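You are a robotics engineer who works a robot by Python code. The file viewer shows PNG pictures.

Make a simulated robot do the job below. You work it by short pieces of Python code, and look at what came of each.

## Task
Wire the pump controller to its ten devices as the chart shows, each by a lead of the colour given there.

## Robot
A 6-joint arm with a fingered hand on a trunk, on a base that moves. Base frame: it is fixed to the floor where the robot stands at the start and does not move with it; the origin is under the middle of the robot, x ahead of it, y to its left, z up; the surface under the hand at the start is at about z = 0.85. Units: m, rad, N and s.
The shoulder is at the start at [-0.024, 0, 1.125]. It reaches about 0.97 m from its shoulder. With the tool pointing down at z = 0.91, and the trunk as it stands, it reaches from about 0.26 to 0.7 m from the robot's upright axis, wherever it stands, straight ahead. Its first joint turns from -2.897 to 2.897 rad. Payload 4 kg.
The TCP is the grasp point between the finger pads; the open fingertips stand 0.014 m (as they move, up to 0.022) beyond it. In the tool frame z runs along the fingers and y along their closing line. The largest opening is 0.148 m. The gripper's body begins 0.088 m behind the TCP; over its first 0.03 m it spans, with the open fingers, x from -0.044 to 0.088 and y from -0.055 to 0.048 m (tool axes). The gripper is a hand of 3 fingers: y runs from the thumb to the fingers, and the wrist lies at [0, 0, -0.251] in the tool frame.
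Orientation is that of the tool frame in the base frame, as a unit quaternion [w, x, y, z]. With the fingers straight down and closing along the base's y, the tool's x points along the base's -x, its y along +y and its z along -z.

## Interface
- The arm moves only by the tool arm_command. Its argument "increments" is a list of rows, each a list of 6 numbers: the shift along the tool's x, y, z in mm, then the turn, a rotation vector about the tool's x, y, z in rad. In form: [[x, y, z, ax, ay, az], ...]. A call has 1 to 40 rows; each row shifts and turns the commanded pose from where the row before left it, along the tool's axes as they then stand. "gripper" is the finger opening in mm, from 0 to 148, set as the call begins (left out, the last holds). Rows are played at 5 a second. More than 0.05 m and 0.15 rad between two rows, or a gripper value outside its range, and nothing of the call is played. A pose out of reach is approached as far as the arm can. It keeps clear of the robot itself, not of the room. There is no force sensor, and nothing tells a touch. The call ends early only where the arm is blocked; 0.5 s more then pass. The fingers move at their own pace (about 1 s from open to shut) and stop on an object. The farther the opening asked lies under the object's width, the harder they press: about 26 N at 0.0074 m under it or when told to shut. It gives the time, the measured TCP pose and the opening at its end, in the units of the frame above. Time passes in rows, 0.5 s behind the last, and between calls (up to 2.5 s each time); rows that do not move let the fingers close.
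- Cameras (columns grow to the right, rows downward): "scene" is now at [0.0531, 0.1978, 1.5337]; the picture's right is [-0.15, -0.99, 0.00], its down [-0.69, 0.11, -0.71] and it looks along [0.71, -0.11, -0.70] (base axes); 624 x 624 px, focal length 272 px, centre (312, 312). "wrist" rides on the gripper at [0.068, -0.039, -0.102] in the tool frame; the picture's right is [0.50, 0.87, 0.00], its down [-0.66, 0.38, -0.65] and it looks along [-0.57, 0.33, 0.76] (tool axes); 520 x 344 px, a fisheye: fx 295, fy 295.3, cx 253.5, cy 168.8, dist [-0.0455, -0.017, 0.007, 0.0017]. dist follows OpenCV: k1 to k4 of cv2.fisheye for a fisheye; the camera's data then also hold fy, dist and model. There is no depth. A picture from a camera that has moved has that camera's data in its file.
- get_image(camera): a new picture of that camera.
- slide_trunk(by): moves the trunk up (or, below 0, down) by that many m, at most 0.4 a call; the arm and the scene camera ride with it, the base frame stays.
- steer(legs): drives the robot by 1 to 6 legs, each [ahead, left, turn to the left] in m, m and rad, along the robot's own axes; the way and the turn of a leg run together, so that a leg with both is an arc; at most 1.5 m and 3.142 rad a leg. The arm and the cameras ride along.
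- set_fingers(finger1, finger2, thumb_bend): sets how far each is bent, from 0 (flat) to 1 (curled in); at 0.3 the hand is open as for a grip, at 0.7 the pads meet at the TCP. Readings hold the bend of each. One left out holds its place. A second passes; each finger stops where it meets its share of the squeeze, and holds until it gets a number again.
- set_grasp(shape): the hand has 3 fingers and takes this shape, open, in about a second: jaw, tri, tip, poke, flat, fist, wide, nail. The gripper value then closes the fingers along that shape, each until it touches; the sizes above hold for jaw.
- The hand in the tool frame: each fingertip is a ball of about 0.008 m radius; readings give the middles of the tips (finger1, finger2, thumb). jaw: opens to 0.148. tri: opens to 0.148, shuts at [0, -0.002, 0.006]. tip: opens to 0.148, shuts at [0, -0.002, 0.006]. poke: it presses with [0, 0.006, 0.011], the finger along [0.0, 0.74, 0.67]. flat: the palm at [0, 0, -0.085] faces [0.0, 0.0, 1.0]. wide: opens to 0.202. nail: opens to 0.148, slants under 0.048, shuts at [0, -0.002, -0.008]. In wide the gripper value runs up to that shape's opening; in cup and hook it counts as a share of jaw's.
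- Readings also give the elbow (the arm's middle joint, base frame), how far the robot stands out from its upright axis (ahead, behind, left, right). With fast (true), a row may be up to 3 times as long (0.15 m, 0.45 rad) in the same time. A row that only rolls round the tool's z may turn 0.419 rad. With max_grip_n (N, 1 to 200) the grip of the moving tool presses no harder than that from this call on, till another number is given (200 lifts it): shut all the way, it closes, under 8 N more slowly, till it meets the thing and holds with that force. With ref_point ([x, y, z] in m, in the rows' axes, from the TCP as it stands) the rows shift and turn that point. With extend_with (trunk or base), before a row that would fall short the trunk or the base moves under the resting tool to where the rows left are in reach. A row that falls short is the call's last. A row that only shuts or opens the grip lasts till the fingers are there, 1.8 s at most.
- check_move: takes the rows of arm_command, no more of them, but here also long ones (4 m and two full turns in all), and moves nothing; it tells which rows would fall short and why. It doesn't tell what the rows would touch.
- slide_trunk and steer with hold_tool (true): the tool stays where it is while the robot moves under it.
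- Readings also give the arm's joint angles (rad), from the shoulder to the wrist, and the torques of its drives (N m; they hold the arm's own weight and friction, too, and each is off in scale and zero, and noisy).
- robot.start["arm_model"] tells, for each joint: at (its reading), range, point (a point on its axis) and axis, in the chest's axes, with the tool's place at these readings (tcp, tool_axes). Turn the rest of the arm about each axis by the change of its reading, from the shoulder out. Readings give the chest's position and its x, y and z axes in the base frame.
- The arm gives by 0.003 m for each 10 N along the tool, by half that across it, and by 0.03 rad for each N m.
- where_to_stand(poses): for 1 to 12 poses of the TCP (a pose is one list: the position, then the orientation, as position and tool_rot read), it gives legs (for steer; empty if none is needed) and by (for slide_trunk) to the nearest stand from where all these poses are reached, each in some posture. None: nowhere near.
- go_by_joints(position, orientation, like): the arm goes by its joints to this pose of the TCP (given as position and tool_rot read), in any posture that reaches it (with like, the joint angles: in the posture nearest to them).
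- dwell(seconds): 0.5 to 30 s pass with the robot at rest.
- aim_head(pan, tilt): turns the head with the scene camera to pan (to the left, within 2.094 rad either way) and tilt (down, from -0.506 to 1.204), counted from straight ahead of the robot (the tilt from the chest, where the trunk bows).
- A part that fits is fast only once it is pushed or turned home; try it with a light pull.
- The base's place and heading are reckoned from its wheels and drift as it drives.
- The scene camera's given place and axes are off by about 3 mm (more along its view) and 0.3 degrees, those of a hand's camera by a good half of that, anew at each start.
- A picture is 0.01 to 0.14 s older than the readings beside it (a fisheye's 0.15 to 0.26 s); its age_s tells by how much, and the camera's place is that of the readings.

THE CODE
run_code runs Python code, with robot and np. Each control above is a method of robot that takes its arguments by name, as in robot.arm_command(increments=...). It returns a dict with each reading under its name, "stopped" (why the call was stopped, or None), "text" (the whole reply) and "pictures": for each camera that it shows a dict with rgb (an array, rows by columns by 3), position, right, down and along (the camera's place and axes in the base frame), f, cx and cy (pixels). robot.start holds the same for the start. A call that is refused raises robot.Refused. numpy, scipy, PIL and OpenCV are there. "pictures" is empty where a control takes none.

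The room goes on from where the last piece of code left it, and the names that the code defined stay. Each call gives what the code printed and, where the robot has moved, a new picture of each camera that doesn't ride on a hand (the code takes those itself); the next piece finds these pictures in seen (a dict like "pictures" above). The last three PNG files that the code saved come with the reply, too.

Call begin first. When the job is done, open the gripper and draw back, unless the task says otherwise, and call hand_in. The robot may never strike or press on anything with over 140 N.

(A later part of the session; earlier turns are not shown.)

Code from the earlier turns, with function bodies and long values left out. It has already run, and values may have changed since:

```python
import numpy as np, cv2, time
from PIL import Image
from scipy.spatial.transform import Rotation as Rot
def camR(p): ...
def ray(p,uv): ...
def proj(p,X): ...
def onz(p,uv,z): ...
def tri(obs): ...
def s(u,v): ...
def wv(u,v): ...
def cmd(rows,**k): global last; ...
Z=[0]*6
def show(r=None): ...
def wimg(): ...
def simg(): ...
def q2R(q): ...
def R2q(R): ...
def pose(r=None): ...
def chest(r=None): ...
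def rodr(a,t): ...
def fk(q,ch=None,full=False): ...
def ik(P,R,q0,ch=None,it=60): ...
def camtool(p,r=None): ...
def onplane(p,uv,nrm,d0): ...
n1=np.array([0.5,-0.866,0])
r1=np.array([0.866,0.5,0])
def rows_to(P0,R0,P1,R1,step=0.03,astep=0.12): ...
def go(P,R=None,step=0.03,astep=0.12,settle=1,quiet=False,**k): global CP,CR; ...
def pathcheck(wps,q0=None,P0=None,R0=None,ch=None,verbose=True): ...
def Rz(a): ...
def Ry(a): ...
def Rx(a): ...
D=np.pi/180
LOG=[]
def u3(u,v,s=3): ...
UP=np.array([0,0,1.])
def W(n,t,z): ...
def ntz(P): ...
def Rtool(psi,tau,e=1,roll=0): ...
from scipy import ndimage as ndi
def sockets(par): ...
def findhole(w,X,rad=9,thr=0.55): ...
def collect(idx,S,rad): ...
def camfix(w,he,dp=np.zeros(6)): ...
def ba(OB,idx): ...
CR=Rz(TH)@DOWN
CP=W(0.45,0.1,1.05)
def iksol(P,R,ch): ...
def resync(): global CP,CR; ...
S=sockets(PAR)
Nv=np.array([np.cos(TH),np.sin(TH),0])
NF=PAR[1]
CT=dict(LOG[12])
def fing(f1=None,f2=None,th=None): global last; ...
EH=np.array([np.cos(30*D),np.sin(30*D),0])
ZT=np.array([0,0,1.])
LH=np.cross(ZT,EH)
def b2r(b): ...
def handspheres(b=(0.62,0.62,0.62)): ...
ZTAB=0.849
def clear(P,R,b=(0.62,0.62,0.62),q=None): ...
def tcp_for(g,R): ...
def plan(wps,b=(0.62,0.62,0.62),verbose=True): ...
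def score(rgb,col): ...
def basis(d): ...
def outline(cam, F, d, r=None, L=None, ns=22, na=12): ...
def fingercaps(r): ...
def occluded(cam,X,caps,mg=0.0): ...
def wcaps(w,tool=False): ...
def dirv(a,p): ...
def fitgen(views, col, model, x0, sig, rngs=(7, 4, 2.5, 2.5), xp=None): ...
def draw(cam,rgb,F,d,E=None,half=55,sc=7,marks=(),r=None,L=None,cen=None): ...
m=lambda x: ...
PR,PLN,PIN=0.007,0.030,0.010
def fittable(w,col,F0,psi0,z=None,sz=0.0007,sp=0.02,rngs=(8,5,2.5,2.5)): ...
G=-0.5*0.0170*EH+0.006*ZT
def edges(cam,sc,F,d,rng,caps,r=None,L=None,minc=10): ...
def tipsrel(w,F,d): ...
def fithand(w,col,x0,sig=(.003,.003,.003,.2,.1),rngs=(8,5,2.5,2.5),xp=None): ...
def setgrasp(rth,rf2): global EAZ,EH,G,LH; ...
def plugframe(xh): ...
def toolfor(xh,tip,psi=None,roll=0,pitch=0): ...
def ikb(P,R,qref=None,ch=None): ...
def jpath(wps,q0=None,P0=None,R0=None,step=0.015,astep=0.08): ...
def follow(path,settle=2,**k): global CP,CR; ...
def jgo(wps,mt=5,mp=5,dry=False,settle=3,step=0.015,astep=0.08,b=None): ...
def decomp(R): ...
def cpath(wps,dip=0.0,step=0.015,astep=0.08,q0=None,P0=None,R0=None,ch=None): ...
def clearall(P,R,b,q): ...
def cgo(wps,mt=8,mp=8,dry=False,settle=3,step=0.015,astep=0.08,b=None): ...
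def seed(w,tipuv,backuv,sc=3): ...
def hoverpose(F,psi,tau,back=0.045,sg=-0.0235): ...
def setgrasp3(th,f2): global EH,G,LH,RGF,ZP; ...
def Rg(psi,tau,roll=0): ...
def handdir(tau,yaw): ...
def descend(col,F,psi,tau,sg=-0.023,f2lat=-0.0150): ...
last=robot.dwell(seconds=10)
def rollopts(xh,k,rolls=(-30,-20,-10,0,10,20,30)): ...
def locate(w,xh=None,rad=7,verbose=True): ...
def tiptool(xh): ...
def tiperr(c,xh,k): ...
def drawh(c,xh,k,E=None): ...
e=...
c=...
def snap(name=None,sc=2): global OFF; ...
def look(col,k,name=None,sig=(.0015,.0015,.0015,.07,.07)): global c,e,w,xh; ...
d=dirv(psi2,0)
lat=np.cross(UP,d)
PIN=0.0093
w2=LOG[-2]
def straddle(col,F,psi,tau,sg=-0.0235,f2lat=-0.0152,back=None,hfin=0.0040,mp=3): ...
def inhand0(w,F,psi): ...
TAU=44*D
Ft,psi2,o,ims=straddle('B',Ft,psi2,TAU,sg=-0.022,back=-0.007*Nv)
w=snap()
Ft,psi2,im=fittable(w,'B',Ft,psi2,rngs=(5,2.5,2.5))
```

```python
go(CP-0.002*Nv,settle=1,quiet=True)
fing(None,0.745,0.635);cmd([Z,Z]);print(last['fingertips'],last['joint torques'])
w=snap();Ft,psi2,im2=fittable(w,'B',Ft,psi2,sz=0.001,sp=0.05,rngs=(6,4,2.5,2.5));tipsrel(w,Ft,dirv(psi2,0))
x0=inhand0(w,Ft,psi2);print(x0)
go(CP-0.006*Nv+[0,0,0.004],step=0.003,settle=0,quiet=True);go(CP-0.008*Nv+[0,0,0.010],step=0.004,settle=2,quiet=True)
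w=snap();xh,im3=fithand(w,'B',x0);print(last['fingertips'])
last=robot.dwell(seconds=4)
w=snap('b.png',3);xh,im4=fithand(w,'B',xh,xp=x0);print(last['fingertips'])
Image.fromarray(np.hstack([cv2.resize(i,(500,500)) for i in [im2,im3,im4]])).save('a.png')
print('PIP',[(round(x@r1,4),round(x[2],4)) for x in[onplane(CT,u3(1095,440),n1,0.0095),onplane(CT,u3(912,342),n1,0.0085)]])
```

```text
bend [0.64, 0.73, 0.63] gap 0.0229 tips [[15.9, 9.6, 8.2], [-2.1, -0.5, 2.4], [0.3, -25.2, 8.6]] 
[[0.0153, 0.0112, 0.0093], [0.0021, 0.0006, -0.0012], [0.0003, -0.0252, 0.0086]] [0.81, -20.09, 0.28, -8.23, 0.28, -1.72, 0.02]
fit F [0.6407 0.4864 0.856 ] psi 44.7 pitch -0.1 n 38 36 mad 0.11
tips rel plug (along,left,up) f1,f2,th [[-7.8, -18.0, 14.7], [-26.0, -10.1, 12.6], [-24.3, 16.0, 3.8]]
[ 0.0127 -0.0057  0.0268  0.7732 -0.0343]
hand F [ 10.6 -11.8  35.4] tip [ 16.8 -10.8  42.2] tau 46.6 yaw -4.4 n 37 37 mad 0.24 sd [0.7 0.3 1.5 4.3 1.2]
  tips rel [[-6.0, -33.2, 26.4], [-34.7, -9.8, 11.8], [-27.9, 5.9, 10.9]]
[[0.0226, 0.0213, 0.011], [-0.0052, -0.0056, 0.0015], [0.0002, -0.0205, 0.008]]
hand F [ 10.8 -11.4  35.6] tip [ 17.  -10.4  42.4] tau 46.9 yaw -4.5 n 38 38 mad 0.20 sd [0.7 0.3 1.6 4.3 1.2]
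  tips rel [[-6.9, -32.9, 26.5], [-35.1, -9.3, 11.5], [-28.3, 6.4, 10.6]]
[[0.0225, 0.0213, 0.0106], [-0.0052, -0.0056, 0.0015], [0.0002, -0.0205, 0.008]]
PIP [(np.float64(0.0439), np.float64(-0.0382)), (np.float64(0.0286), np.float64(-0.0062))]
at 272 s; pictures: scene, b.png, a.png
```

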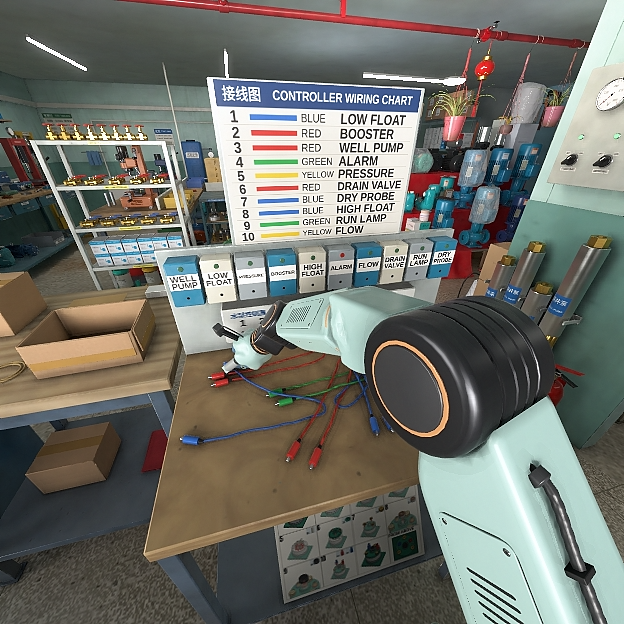

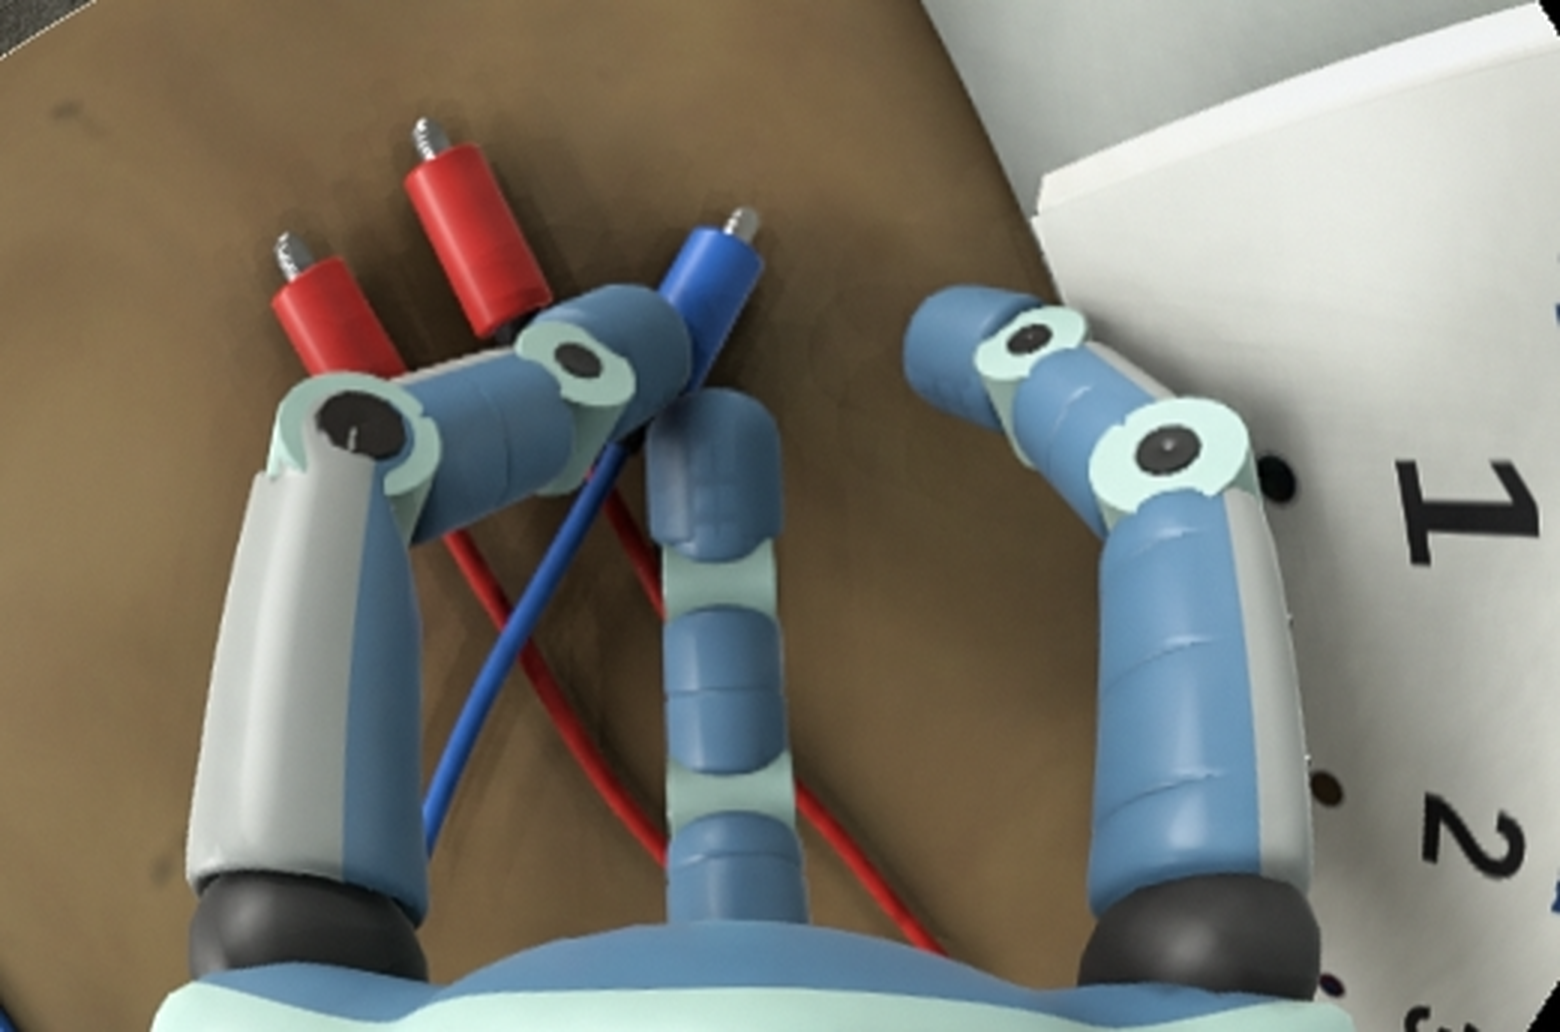

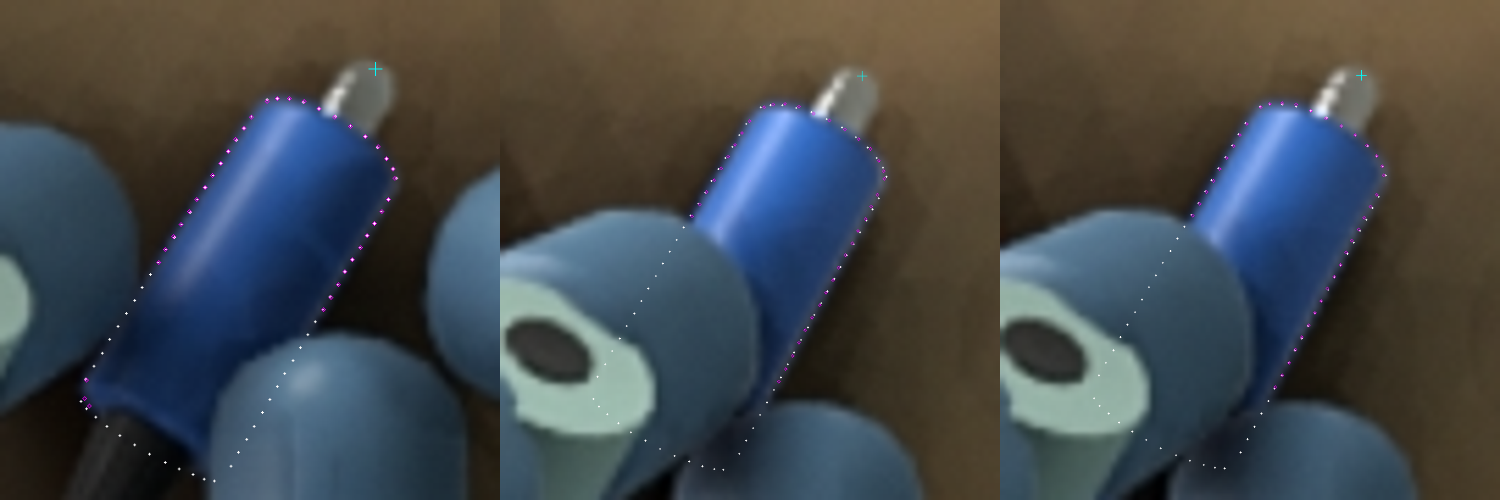

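```python
def handspheres(b=(0.62,0.62,0.62)):
    sp=[]
    for az,bb in zip((30,150,-90),b):
        u=np.array([np.cos(az*D),np.sin(az*D),0]);r=b2r(bb);thb=az==-90
        sp+=[(u*r+0.006*ZT,0.008,'tip'),(u*(r+0.0145-(r-0.015)*0.25)+(-0.013 if thb else -0.007)*ZT,0.0105,'dip'),(u*(0.0445+(r-0.015)*0.35+(0.005 if thb else 0))-0.038*ZT,0.013,'pip'),(u*0.037-0.095*ZT,0.014,'base')]
    sp+=[(-0.125*ZT,0.048,'body'),(-0.19*ZT,0.042,'flange'),(np.array([0.076,-0.043,-0.113]),0.023,'cam'),(-0.251*ZT,0.068,'wrist')]
    return sp
go(CP-0.012*Nv+[0,0,0.012],settle=0,quiet=True);go(CP-0.02*Nv+[0,0,0.01],settle=0,quiet=True)
cmd([Z,Z],gripper=45);print(last['fingertips'])
fing(0.655,0.72,0.585);cmd([Z,Z]);print(last['fingertips'])
w=snap('b.png',3);Ft,psi2,im=fittable(w,'B',Ft,psi2);Image.fromarray(im).save('a.png');print(ntz(Ft))
d=dirv(psi2,0)
for tau in(44,50,54):
    R=Rg(psi2,tau*D);P=tcp_for(Ft-0.0235*d+0.004*UP,R)
    print(tau,[(n,np.round(ntz(P+R@c_)+[r,0,0],3).tolist()) for c_,r,n in handspheres((0.655,0.72,0.58)) if (P+R@c_)@Nv+r>0.725])
```

```text
[[0.0256, 0.0151, 0.006], [-0.0271, 0.0143, 0.0065], [-0.0001, -0.0313, 0.0062]]
bend [0.65, 0.71, 0.58] gap 0.0273 tips [[14.8, 8.7, 6.1], [-4.0, 3.0, 4.0], [-0.1, -31.3, 6.2]] 
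[[0.0148, 0.0087, 0.0061], [-0.0045, 0.002, 0.0025], [-0.0001, -0.0313, 0.0062]]
fit F [0.64   0.4863 0.856 ] psi 44.3 pitch 0.0 n 1 1 mad 0.00
[0.724  0.3491 0.856 ]
44 [('tip', [0.734, 0.332, 0.871]), ('dip', [0.741, 0.327, 0.889]), ('pip', [0.739, 0.313, 0.92])]
50 [('tip', [0.733, 0.331, 0.872]), ('dip', [0.738, 0.325, 0.89]), ('pip', [0.733, 0.31, 0.92])]
54 [('tip', [0.732, 0.331, 0.873]), ('dip', [0.737, 0.324, 0.891]), ('pip', [0.73, 0.307, 0.92])]
at 276 s; pictures: scene, b.png, a.png
```

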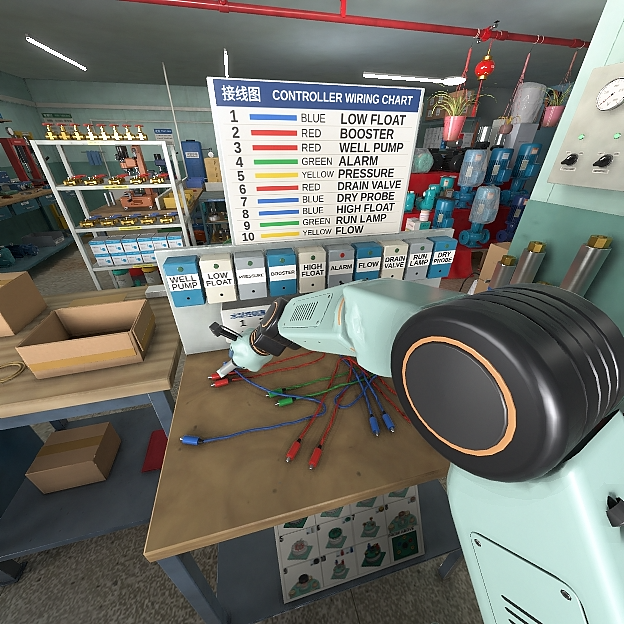

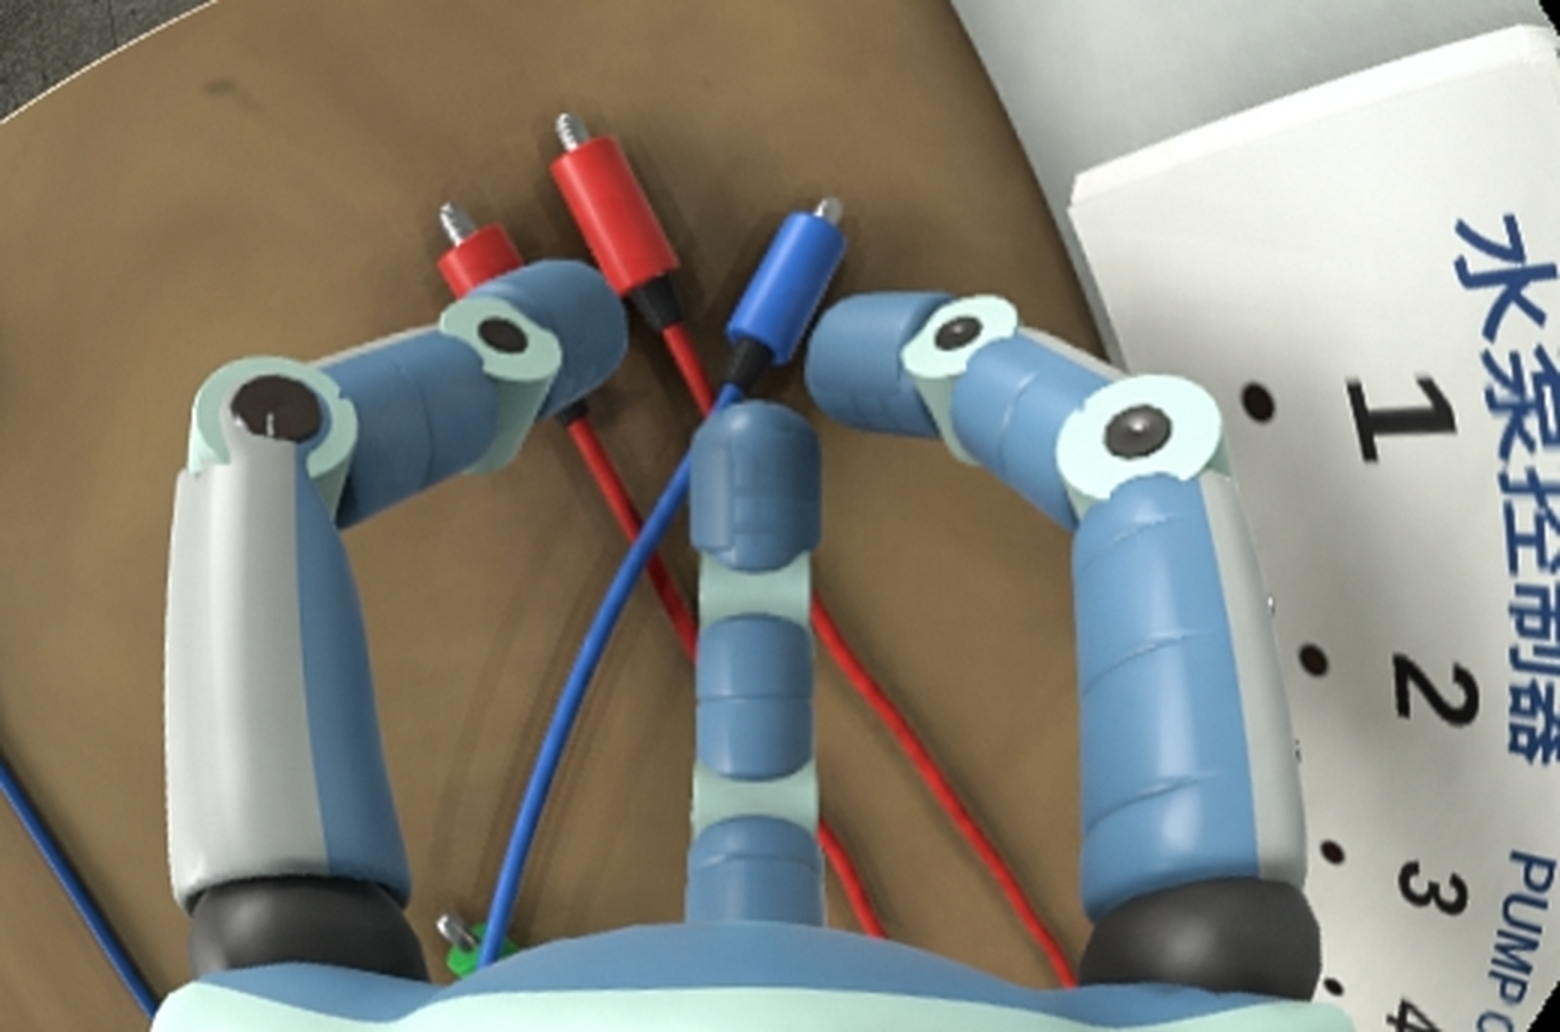

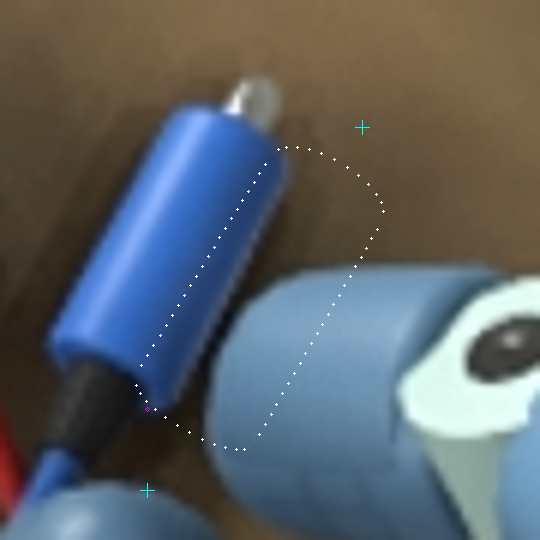

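```python
def colmask(rgb,col):
    f=rgb.astype(np.float32)+4;r,g,b=f[...,0],f[...,1],f[...,2]
    v={'B':(b/g-1.62)*6,'R':(r/g-1.9)*4,'G':(g/np.maximum(r,b)-1.3)*6,'Y':np.minimum((g/b-2.0)*3,(g/r-0.6)*10)}[col]
    return np.clip(v+0.5,0,1)
def coarse(w,col,F0,psi0,span=0.016,dpsi=24,z=None):
    m=colmask(w['rgb'],col);z=ZTAB+PR if z is None else z
    ins=np.array([(s_,l) for s_ in np.linspace(-0.028,-0.002,7) for l in(-0.0045,0,0.0045)])
    out=np.array([(s_,l) for s_ in np.linspace(-0.028,-0.002,7) for l in(-0.0095,0.0095)]+[(0.006,l) for l in(-0.006,-0.003,0,0.003,0.006)]+[(-0.037,l) for l in(-0.006,-0.003,0,0.003,0.006)])
    pts=np.vstack([ins,out]);wt=np.r_[np.ones(len(ins)),-0.8*np.ones(len(out))];best=(-9,)
    g=np.arange(-span,span+1e-6,0.0015);XY=np.array([(a,b,0) for a in g for b in g])
    for dp in np.arange(-dpsi,dpsi+1,6)*D:
        d=dirv(psi0+dp,0);lat=np.cross(UP,d);C=np.array([F0[0],F0[1],z])-0.015*dirv(psi0,0)+XY
        X=C[:,None]+(pts[:,0]+0.015)[None,:,None]*d+pts[:,1][None,:,None]*lat;uv=proj(w,X)
        sc=ndi.map_coordinates(m,[uv[...,1],uv[...,0]],order=1)@wt/len(ins)-0.1*(np.linalg.norm(XY,axis=1)/0.016)**2-0.03*(dp/0.4)**2
        i=sc.argmax()
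        if sc[i]>best[0]: best=(sc[i],C[i]+0.015*d,psi0+dp)
    print('coarse %.2f moved %.1f mm'%(best[0],1000*np.linalg.norm((best[1]-F0)[:2])));return best[1],best[2]
_fittable=fittable
def fittable(w,col,F0,psi0,z=None,sz=0.0007,sp=0.02,rngs=(8,5,2.5,2.5),minn=14):
    z=ZTAB+PR if z is None else z
    m=lambda x:(x[:3],dirv(x[3],x[4]),PR,PLN)
    x,info=fitgen([(w,w['rgb'],wcaps(w))],col,m,[F0[0],F0[1],z,psi0,0],[.01,.01,sz,.3,sp],rngs)
    print('fit ntz',ntz(x[:3]),'psi %.1f pitch %.1f'%(x[3]/D,x[4]/D),'n',info['n'],info['inl'],'mad %.2f'%info['mad'])
    im=draw(w,w['rgb'],x[:3],dirv(x[3],x[4]),info['E'][0],45,6)
    if info['inl']<minn:
        Image.fromarray(im).save('a.png');Image.fromarray(w['rgb']).resize((1560,1032),Image.LANCZOS).save('b.png');raise RuntimeError('poor fit')
    return x[:3],x[3],im
Ft,psi2=coarse(w,'B',Ft,psi2);Ft,psi2,im=fittable(w,'B',Ft,psi2)
TAU=48*D;d=dirv(psi2,0)
R=Rg(psi2,TAU);P=tcp_for(Ft-0.0235*d+0.004*UP,R)
print([(n,np.round(ntz(P+R@c_)+[r,0,0],3).tolist()) for c_,r,n in handspheres((0.655,0.72,0.58)) if (P+R@c_)@Nv+r>0.72])
Ft,psi2,o,ims=straddle('B',Ft,psi2,TAU,sg=-0.0235,back=-0.008*Nv,mp=1)
Image.fromarray(np.hstack(ims)).save('a.png');w=snap('b.png',3)
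```

```text
coarse 0.70 moved 13.5 mm
fit ntz [0.7151 0.3572 0.856 ] psi 47.8 pitch -0.3 n 60 56 mad 0.10
[('tip', [0.726, 0.34, 0.872]), ('dip', [0.732, 0.334, 0.89]), ('pip', [0.729, 0.319, 0.92])]
cgo True 4 rows dip 0 err 0.0000 jump 0.09 table 14.1 dip panel 10.8 dip j6 0.41..0.45 qend [-0.23  0.41  0.    1.5   0.98  0.45  0.16]
at ntz [0.694  0.3323 0.8825] err [-2.1 -1.5 -0.5] [-2.6 -2.2 -1.3] j [-0.236, 0.407, 0.0, 1.506, 0.977, 0.449, 0.159]
fit ntz [0.7156 0.3569 0.8559] psi 47.7 pitch -0.1 n 54 49 mad 0.08
tips rel plug (along,left,up) f1,f2,th [[-11.6, -17.7, 25.1], [-28.1, -14.4, 12.9], [-28.7, 19.4, 12.4]]
fit ntz [0.7147 0.3569 0.8557] psi 47.6 pitch -0.0 n 49 45 mad 0.09
tips rel plug (along,left,up) f1,f2,th [[-6.6, -18.8, 20.3], [-23.1, -15.6, 8.1], [-23.8, 17.3, 8.8]]
fit ntz [0.7153 0.3573 0.8557] psi 47.4 pitch 0.1 n 47 42 mad 0.08
tips rel plug (along,left,up) f1,f2,th [[-6.9, -18.6, 17.3], [-22.5, -15.2, 5.3], [-24.2, 17.4, 5.8]]
tq [-1.82, -19.23, 0.55, -5.32, 0.06, -0.05, 0.06]
at 281 s; pictures: scene, a.png, b.png
```

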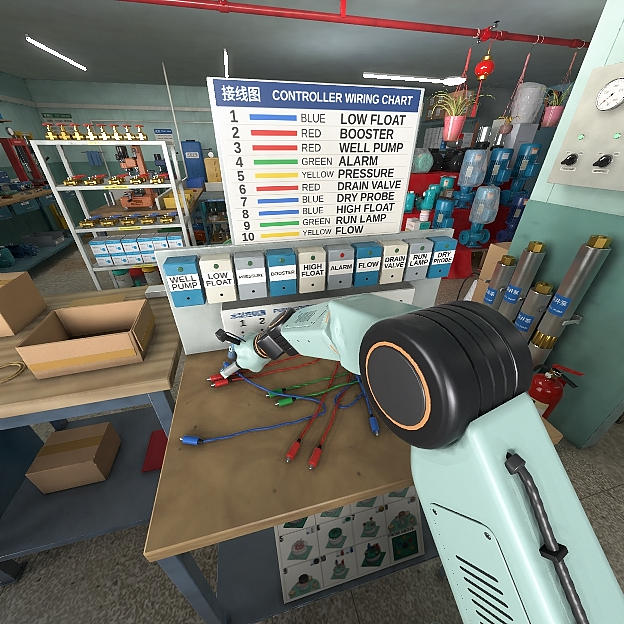

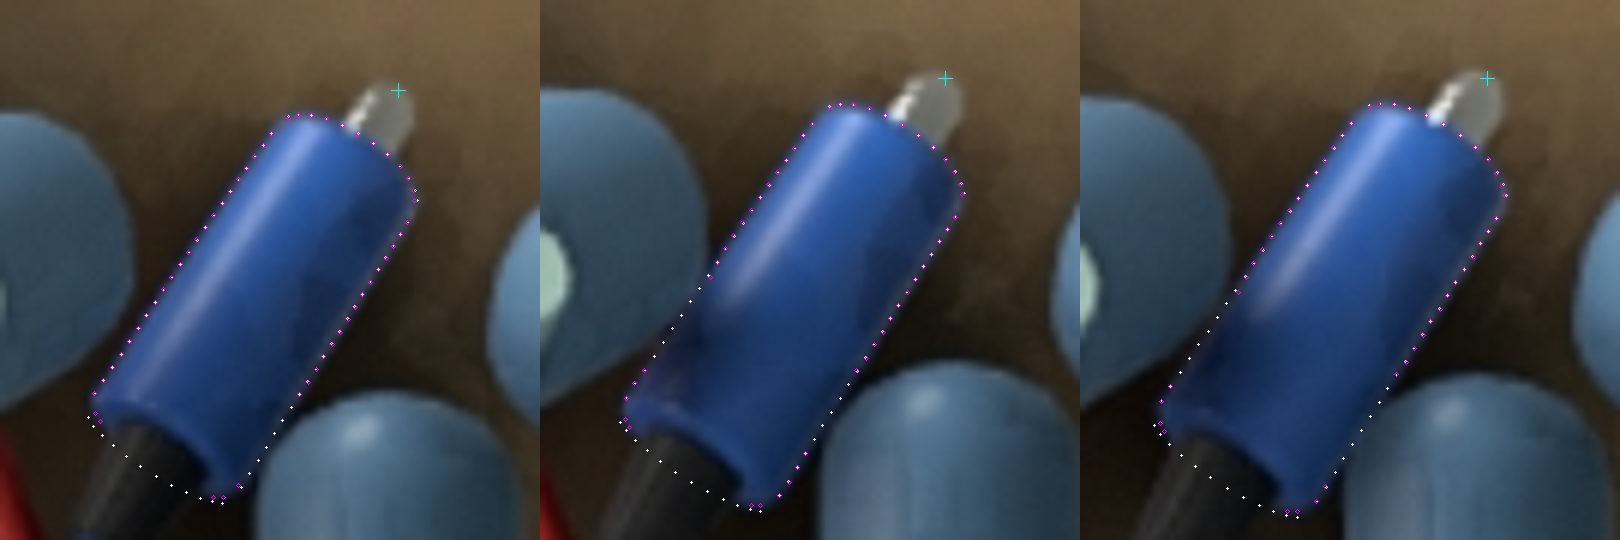

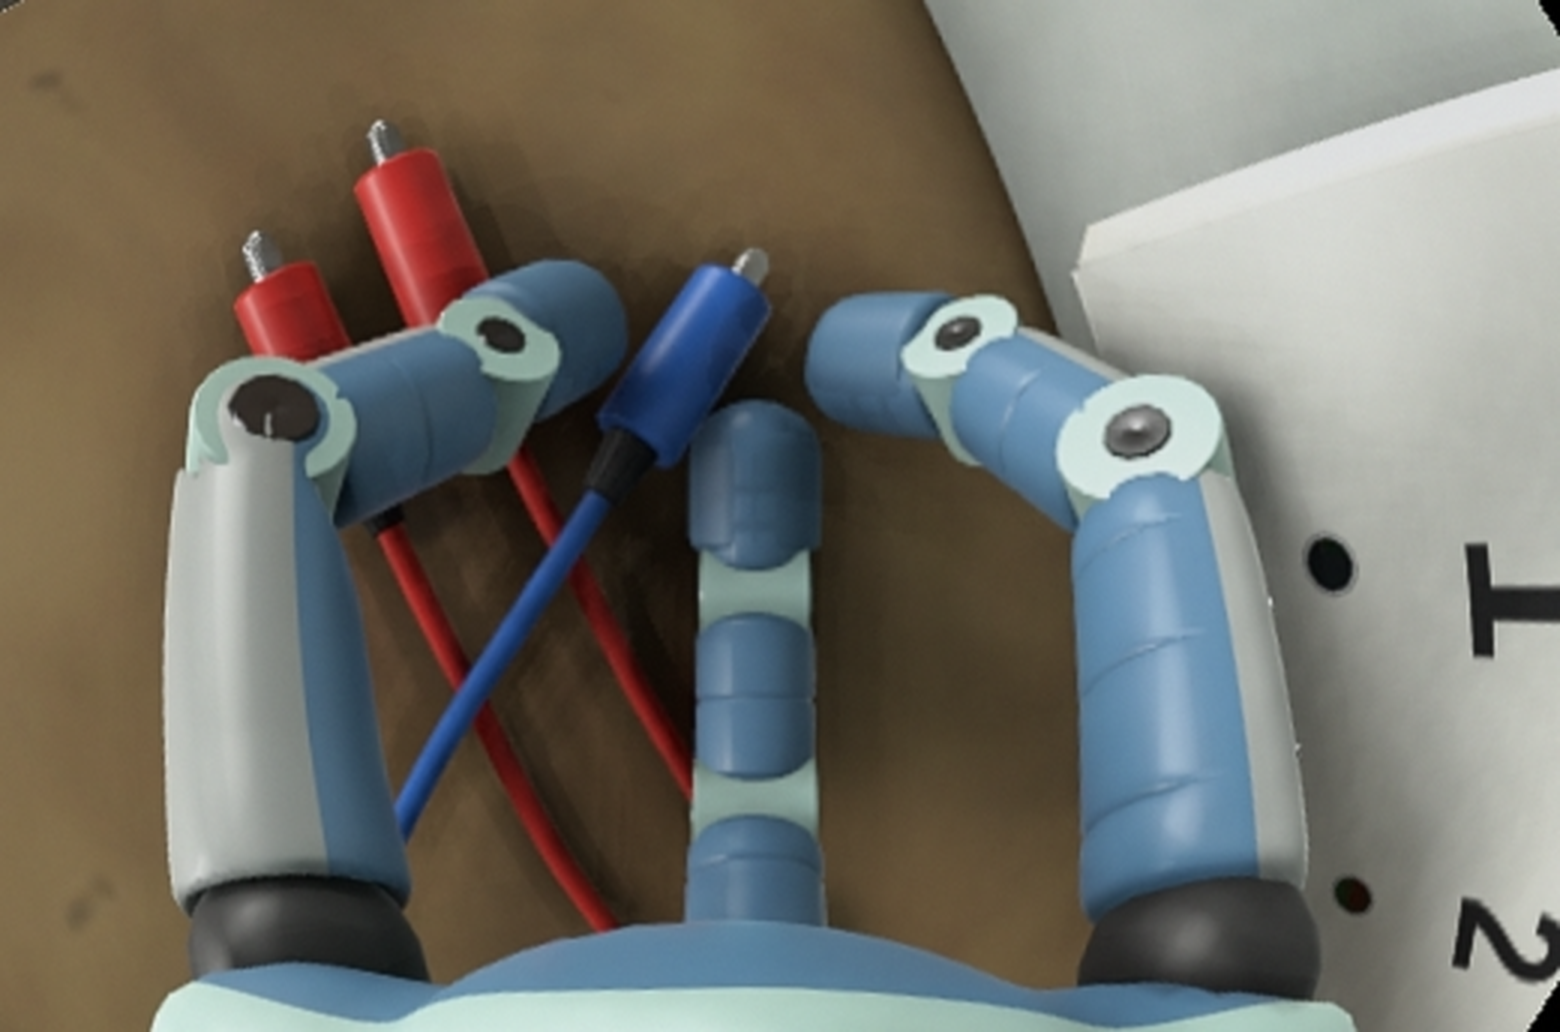

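```python
def rollabout(ang,d,pt):
    Q=Rot.from_rotvec(d*ang).as_matrix();return pt+Q@(CP-pt),Q@CR
d=dirv(psi2,0)
go(*rollabout(-3*D,d,CP+CR@np.array(last['fingertips'][1])),settle=1,quiet=True)
cmd([Z],max_grip_n=12)
fing(None,None,0.65);cmd([Z,Z]);print(last['fingertips'],last['joint torques'])
w=snap();Ft,psi2,im2=fittable(w,'B',Ft,psi2,sz=0.001,sp=0.05,rngs=(9,6,4,2.5,2.5));tipsrel(w,Ft,dirv(psi2,0))
x0=inhand0(w,Ft,psi2);print(x0)
go(CP-0.006*Nv+[0,0,0.005],step=0.003,settle=0,quiet=True);go(CP-0.008*Nv+[0,0,0.010],step=0.004,settle=2,quiet=True)
w=snap('b.png',3);xh,im3=fithand(w,'B',x0);print(last['fingertips'])
Image.fromarray(np.hstack([cv2.resize(i,(500,500)) for i in [im2,im3]])).save('a.png')
```

```text
bend [0.65, 0.72, 0.62] gap 0.0218 tips [[14.8, 8.7, 6.1], [-4.1, 1.9, 4.1], [-0.4, -23.5, 5.6]] 
[[0.0148, 0.0087, 0.0061], [-0.0041, 0.0023, 0.0023], [-0.0003, -0.024, 0.0066]] [-0.73, -18.77, 0.5, -6.06, 0.16, -0.37, -0.01]
fit ntz [0.7174 0.356  0.8554] psi 46.3 pitch 0.6 n 35 31 mad 0.11
tips rel plug (along,left,up) f1,f2,th [[-7.9, -14.7, 18.2], [-24.2, -12.7, 6.3], [-24.1, 14.2, 4.1]]
[ 0.0094 -0.0055  0.0256  0.8389  0.0259]
hand F [ 6.8 -0.8 26.3] tip [12.6  2.3 32.9] tau 47.6 yaw 9.0 n 29 27 mad 0.05 sd [0.8 0.3 1.2 5.5 1.4]
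  tips rel [[-6.1, -11.6, 19.8], [-22.1, -13.3, 4.5], [-24.6, 12.7, 6.8]]
[[0.0148, 0.0087, 0.0061], [-0.007, 0.0044, 0.0047], [-0.0004, -0.0208, 0.0073]]
at 288 s; pictures: scene, b.png, a.png
```

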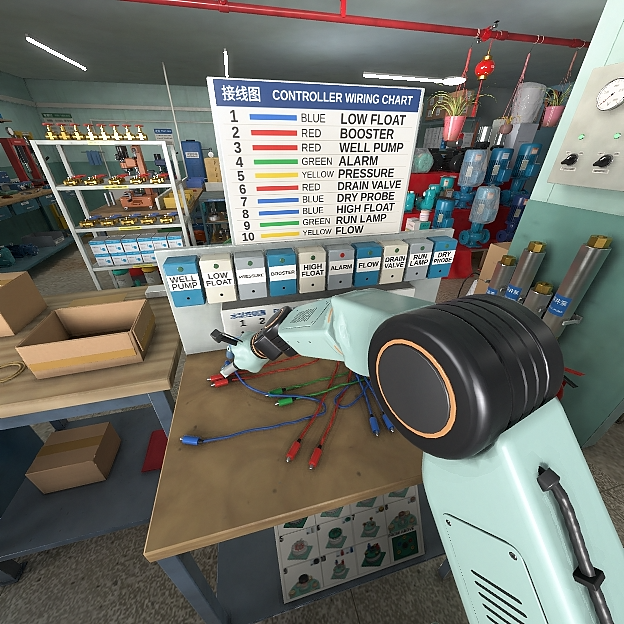

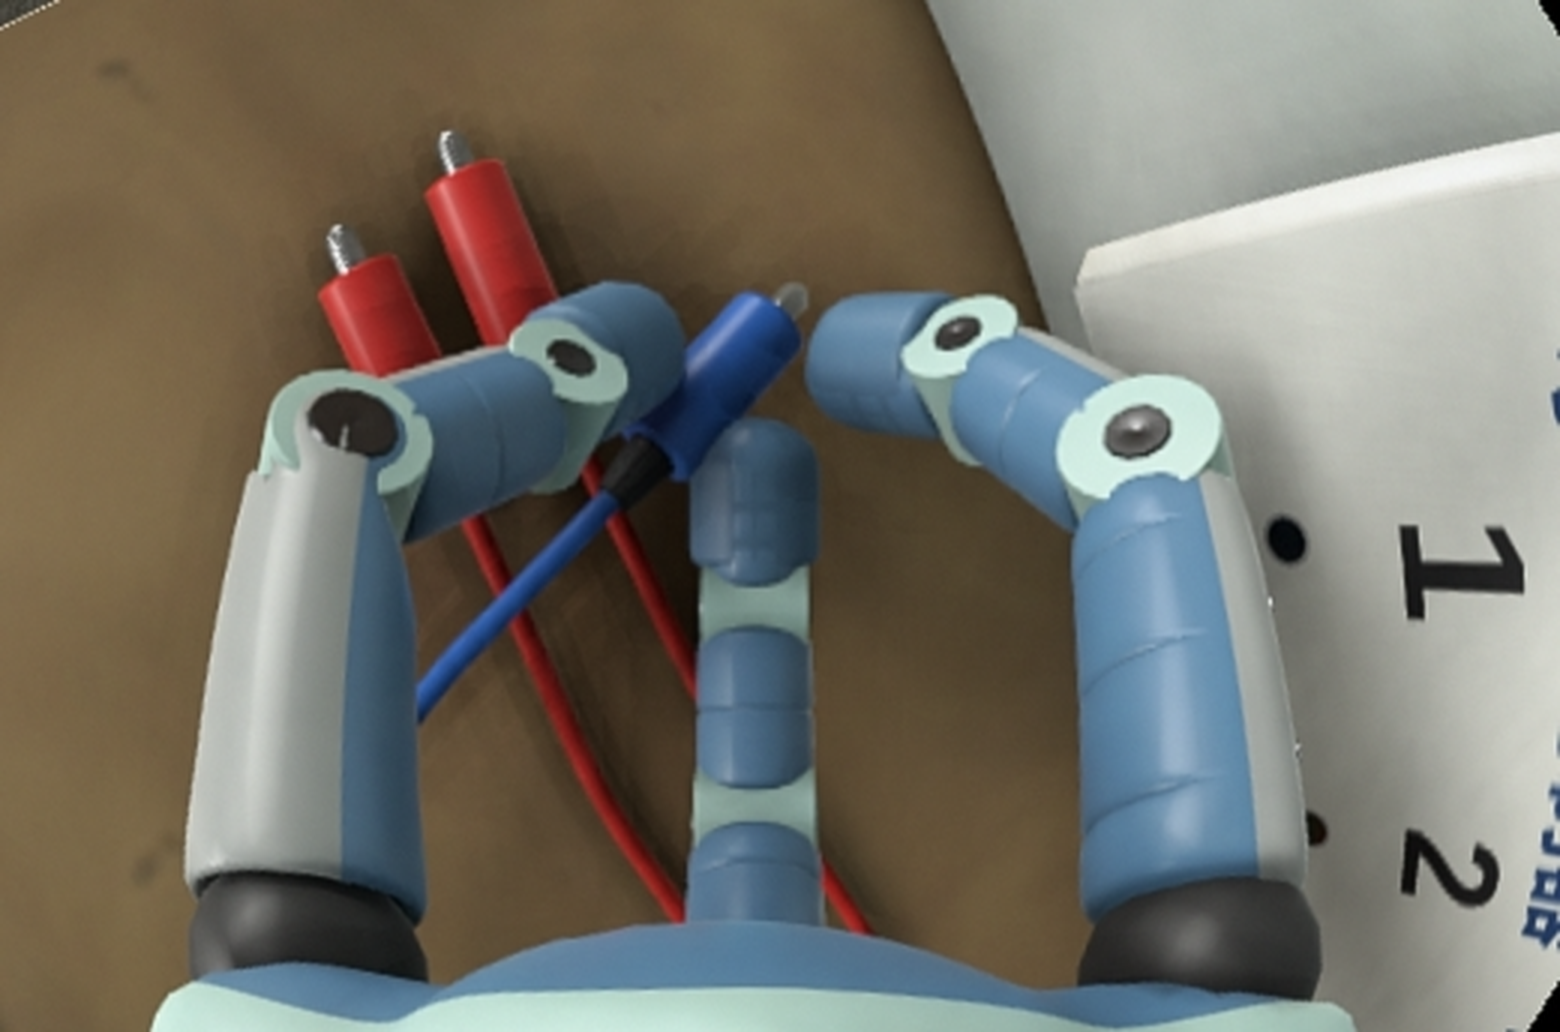

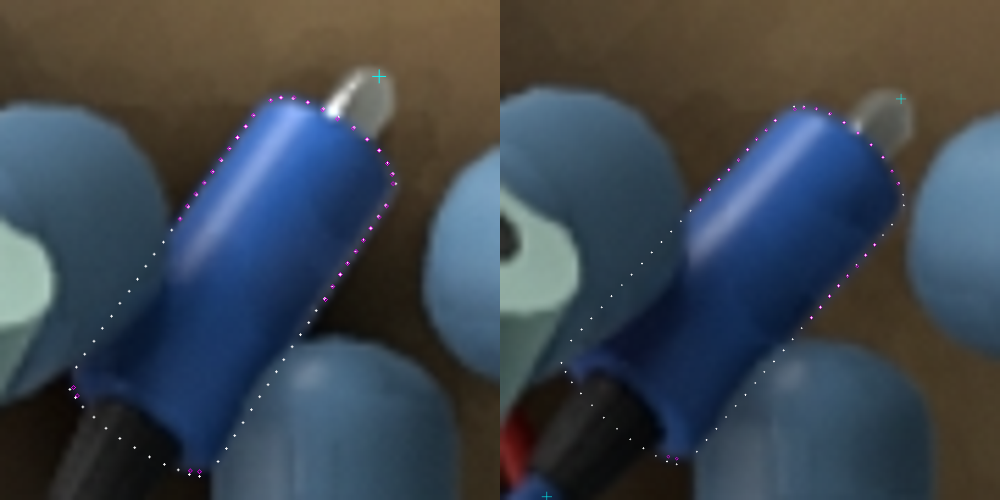

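```python
def fithand(w,col,x0,sig=(.003,.003,.003,.2,.1),rngs=(8,5,2.5,2.5),xp=None,minn=12):
    m=lambda x:(x[:3],handdir(x[3],x[4]),PR,PLN)
    x,info=fitgen([(CT,w['rgb'],wcaps(w,True))],col,m,x0,sig,rngs,xp)
    F,d=m(x)[:2]
    lat=LH-(LH@d)*d;lat=-lat/np.linalg.norm(lat);u=np.cross(d,lat)
    print('hand tip',np.round((F+PIN*d)*1000,1),'tau %.1f yaw %.1f'%(x[3]/D,x[4]/D),'n',info['n'],info['inl'],'mad %.2f'%info['mad'],'rel',np.round(np.array([[v@d,v@lat,v@u] for v in np.array(w['r']['fingertips'])-F])*1000,1).tolist())
    im=draw(CT,w['rgb'],F,d,info['E'][0],45,8)
    if info['inl']<minn:
        Image.fromarray(im).save('a.png');Image.fromarray(w['rgb']).resize((1560,1032),Image.LANCZOS).save('b.png');raise RuntimeError('plug not seen in hand')
    return x,im
HELD=xh;xprior=xh.copy()
ROLL=-10*D
go(CP-0.03*Nv+[0,0,0.012],step=0.008,settle=0,quiet=True)
cgo([toolfor(xh,S[0]-0.025*Nv,roll=ROLL)],step=0.01);print(last['fingertips'])
ims=[look('B',0)];HELD=xh
go(*toolfor(xh,S[0]-0.012*Nv-(c['P']-CP),roll=ROLL),step=0.006,settle=3,quiet=True);ims.append(look('B',0))
go(CP-W(*e)-0.003*Nv,settle=3,step=0.004,quiet=True);ims.append(look('B',0,'b.png'))
Image.fromarray(np.hstack([cv2.resize(i,(500,500)) for i in ims])).save('a.png')
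```

```text
cgo True 8 rows dip 0 err 0.0000 jump 0.29 table 30.0 plug panel 25.0 plug j6 0.28..0.40 qend [-0.41  0.24  0.    1.57 -0.65  0.4   2.02]
at ntz [0.6793 0.2937 0.9465] err [-0.6 -1.9 -1.3] [-4.3  0.8 -2.8] j [-0.412, 0.244, 0.0, 1.571, -0.654, 0.407, 2.018]
[[0.0148, 0.0087, 0.0061], [-0.0063, 0.0032, 0.0043], [-0.0004, -0.0208, 0.0073]]
hand tip [12.6  2.9 33.3] tau 46.2 yaw 10.2 n 30 30 mad 0.10 rel [[-5.9, -11.4, 20.5], [-22.5, -12.3, 6.3], [-25.2, 12.4, 7.8]]
holes [0] shift [0.7 0.7 0.3] res 0.03
tip-socket (n,t,z) mm [-24.1  -1.8  -1.3] axis yaw -1.2 pitch 1.3
   tq [-1.89, -18.17, 0.21, -7.86, -0.15, -0.6, 0.04] tool-cmd [ 0.4 -1.1 -1. ]
hand tip [12.8  2.8 33.1] tau 45.8 yaw 10.1 n 30 30 mad 0.09 rel [[-5.7, -11.4, 20.3], [-22.4, -12.3, 6.2], [-25.1, 12.4, 7.7]]
holes [0, 14] shift [ 0.1  0.2 -0.1] res 0.03
tip-socket (n,t,z) mm [-12.5  -0.1  -0.5] axis yaw 0.1 pitch 0.3
   tq [-1.92, -19.79, 0.43, -7.55, -0.14, -0.75, 0.08] tool-cmd [-0.1 -1.2 -1.7]
hand tip [12.6  2.8 33.3] tau 46.6 yaw 10.2 n 30 30 mad 0.09 rel [[-6.0, -11.6, 20.3], [-22.5, -12.4, 6.0], [-25.2, 12.3, 7.6]]
holes [0, 13, 14] shift [0.4 0.2 0.6] res 0.61
tip-socket (n,t,z) mm [-2.3  0.5  1.1] axis yaw -0.3 pitch -0.4
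   tq [-1.91, -19.74, 0.37, -7.74, -0.1, -0.77, 0.09] tool-cmd [ 0.6 -0.7 -0.4]
at 295 s; pictures: scene, b.png, a.png
```

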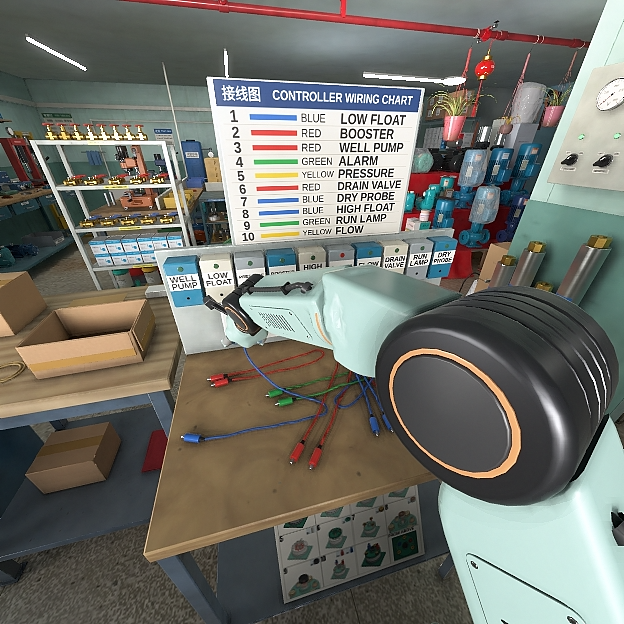

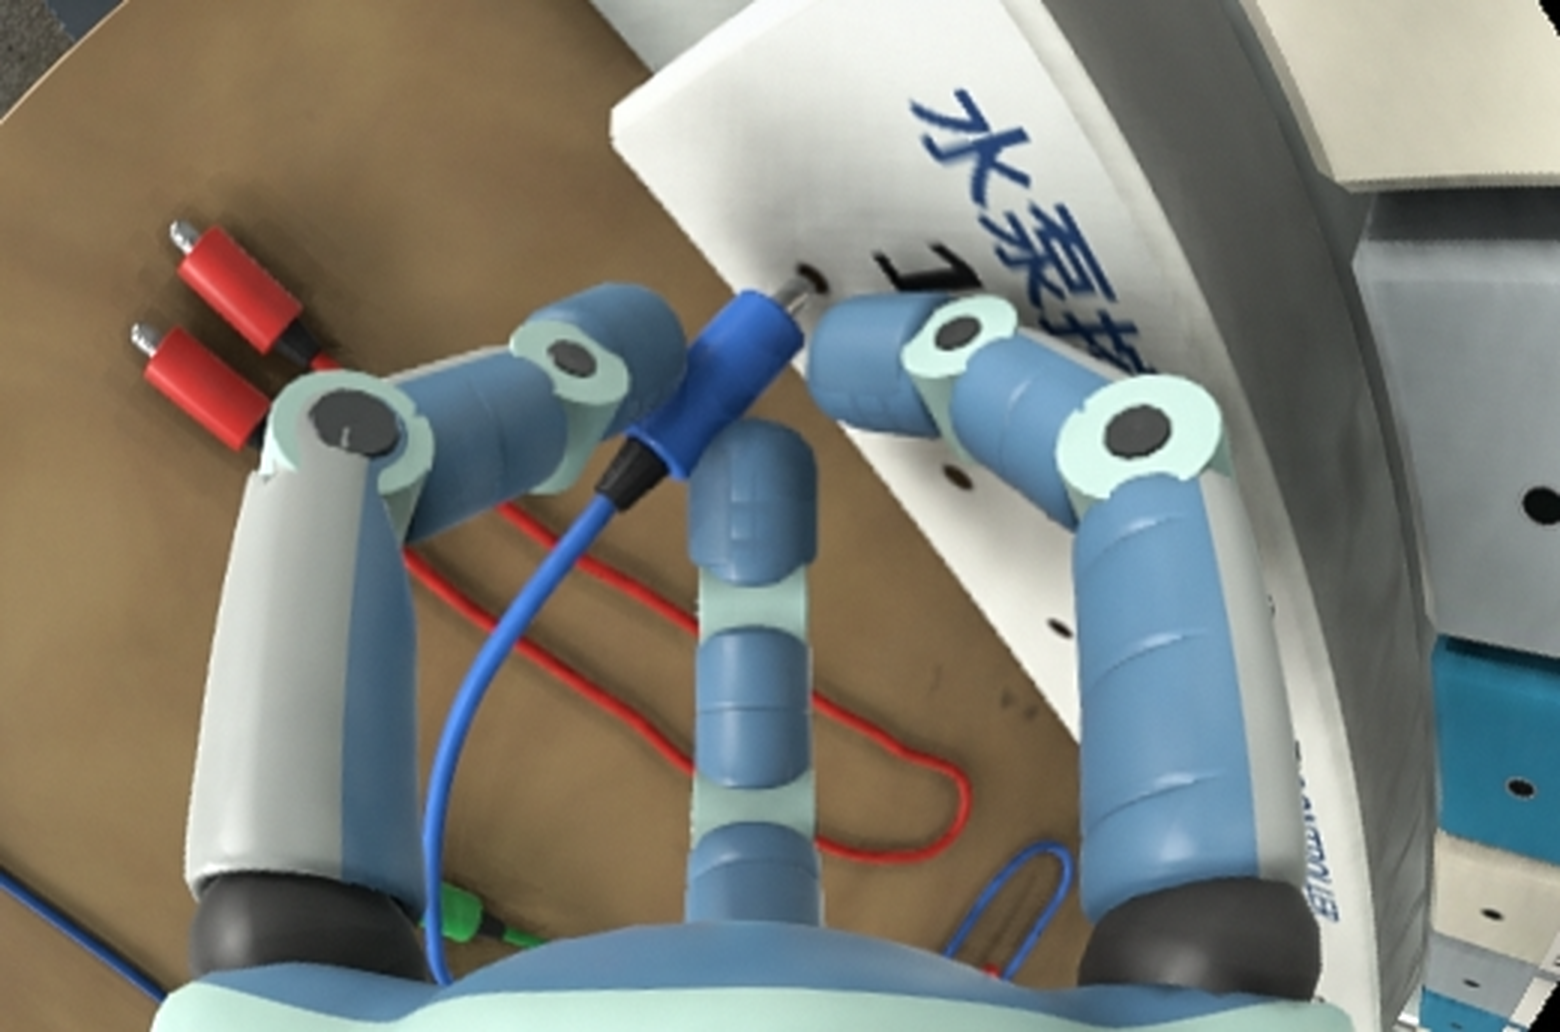

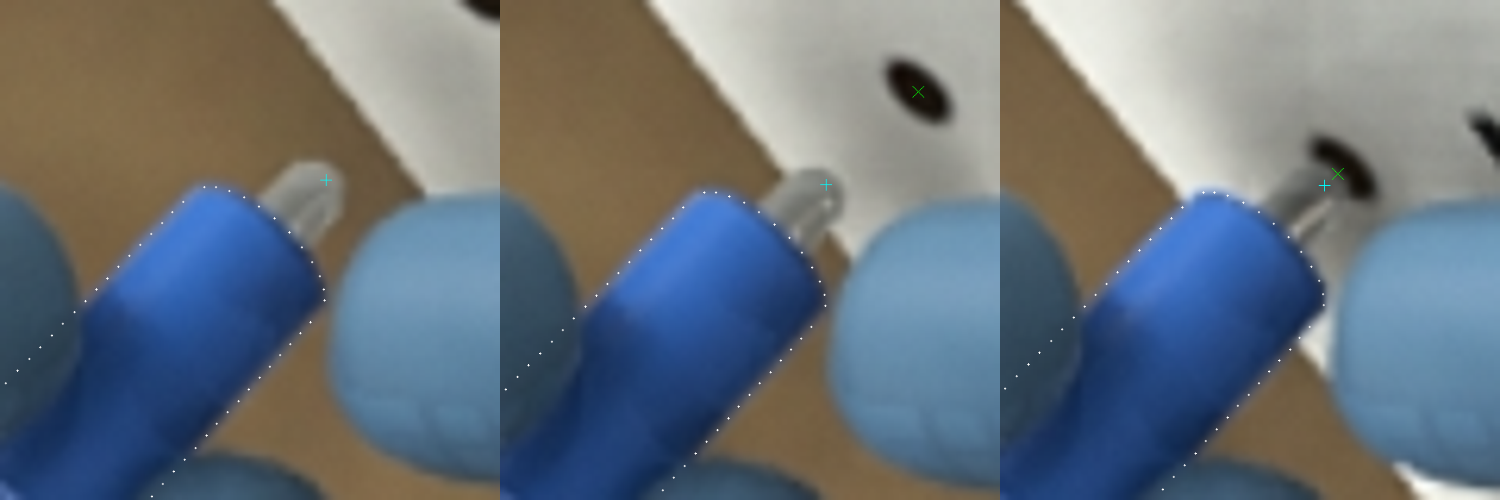

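```python
go(CP-W(0,0.0003,0.0006),settle=0,quiet=True)
ims=[];x_before=xh.copy()
for i in range(4):
    go(CP+0.0025*Nv,settle=2,step=0.002,quiet=True);ims.append(look('B',0,'b.png'));print('   tips',last['fingertips'])
    if np.linalg.norm(tiptool(xh)-tiptool(x_before))>0.003: print('plug shifted');break
Image.fromarray(np.hstack([cv2.resize(i,(450,450)) for i in ims])).save('a.png')
```

```text
hand tip [12.6  2.8 33.4] tau 46.4 yaw 10.2 n 30 30 mad 0.08 rel [[-5.9, -11.5, 20.5], [-22.5, -12.4, 6.2], [-25.3, 12.3, 7.7]]
holes [13, 14] shift [ 0.2  0.3 -0.2] res 0.19
tip-socket (n,t,z) mm [-1.1 -0.   0.4] axis yaw -0.2 pitch -0.4
   tq [-2.05, -20.07, 0.49, -7.92, -0.11, -0.72, 0.05] tool-cmd [-0.7 -0.9 -0.3]
   tips [[0.0148, 0.0087, 0.0061], [-0.0063, 0.0032, 0.0043], [-0.0004, -0.0208, 0.0073]]
hand tip [11.9  2.3 33.4] tau 46.0 yaw 9.9 n 31 31 mad 0.11 rel [[-5.3, -11.7, 21.1], [-22.0, -12.6, 7.0], [-24.6, 12.2, 8.5]]
holes [13, 14] shift [-0.6  0.2 -0.2] res 0.16
tip-socket (n,t,z) mm [ 1.   0.3 -0.2] axis yaw 0.3 pitch -0.0
   tq [-1.44, -19.68, 0.28, -8.75, -0.06, -0.84, 0.05] tool-cmd [-0.5 -0.8 -0.3]
   tips [[0.0148, 0.0087, 0.0061], [-0.0063, 0.0032, 0.0043], [-0.0004, -0.0208, 0.0073]]
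hand tip [12.6  2.3 32.9] tau 47.6 yaw 9.0 n 0 0 mad 9.00 rel [[-6.5, -10.7, 19.6], [-20.7, -10.6, 9.4], [-23.9, 10.6, 7.4]]
Traceback (most recent call last):
  File "code51", line 5, in <module>
    go(CP+0.0025*Nv,settle=2,step=0.002,quiet=True);ims.append(look('B',0,'b.png'));print('   tips',last['fingertips'])
                                                               ~~~~^^^^^^^^^^^^^^^
  File "code40", line 15, in look
    w=snap(name,3);xh,im=fithand(w,col,xh,sig=sig,xp=xprior,rngs=(5,2.5,2.5));c,ks=locate(w,xh);e=tiperr(c,xh,k);print('   tq',last['joint torques'],'tool-cmd',np.round(ntz(c['P']-CP)*1000,1));return drawh(c,xh,k)
                         ~~~~~~~^^^^^^^^^^^^^^^^^^^^^^^^^^^^^^^^^^^^^^^^^^^^^
  File "code50", line 10, in fithand
    Image.fromarray(im).save('a.png');Image.fromarray(w['rgb']).resize((1560,1032),Image.LANCZOS).save('b.png');raise RuntimeError('plug not seen in hand')
                                                                                                                ^^^^^^^^^^^^^^^^^^^^^^^^^^^^^^^^^^^^^^^^^^^
RuntimeError: plug not seen in hand
at 299 s; pictures: scene, a.png, b.png
```

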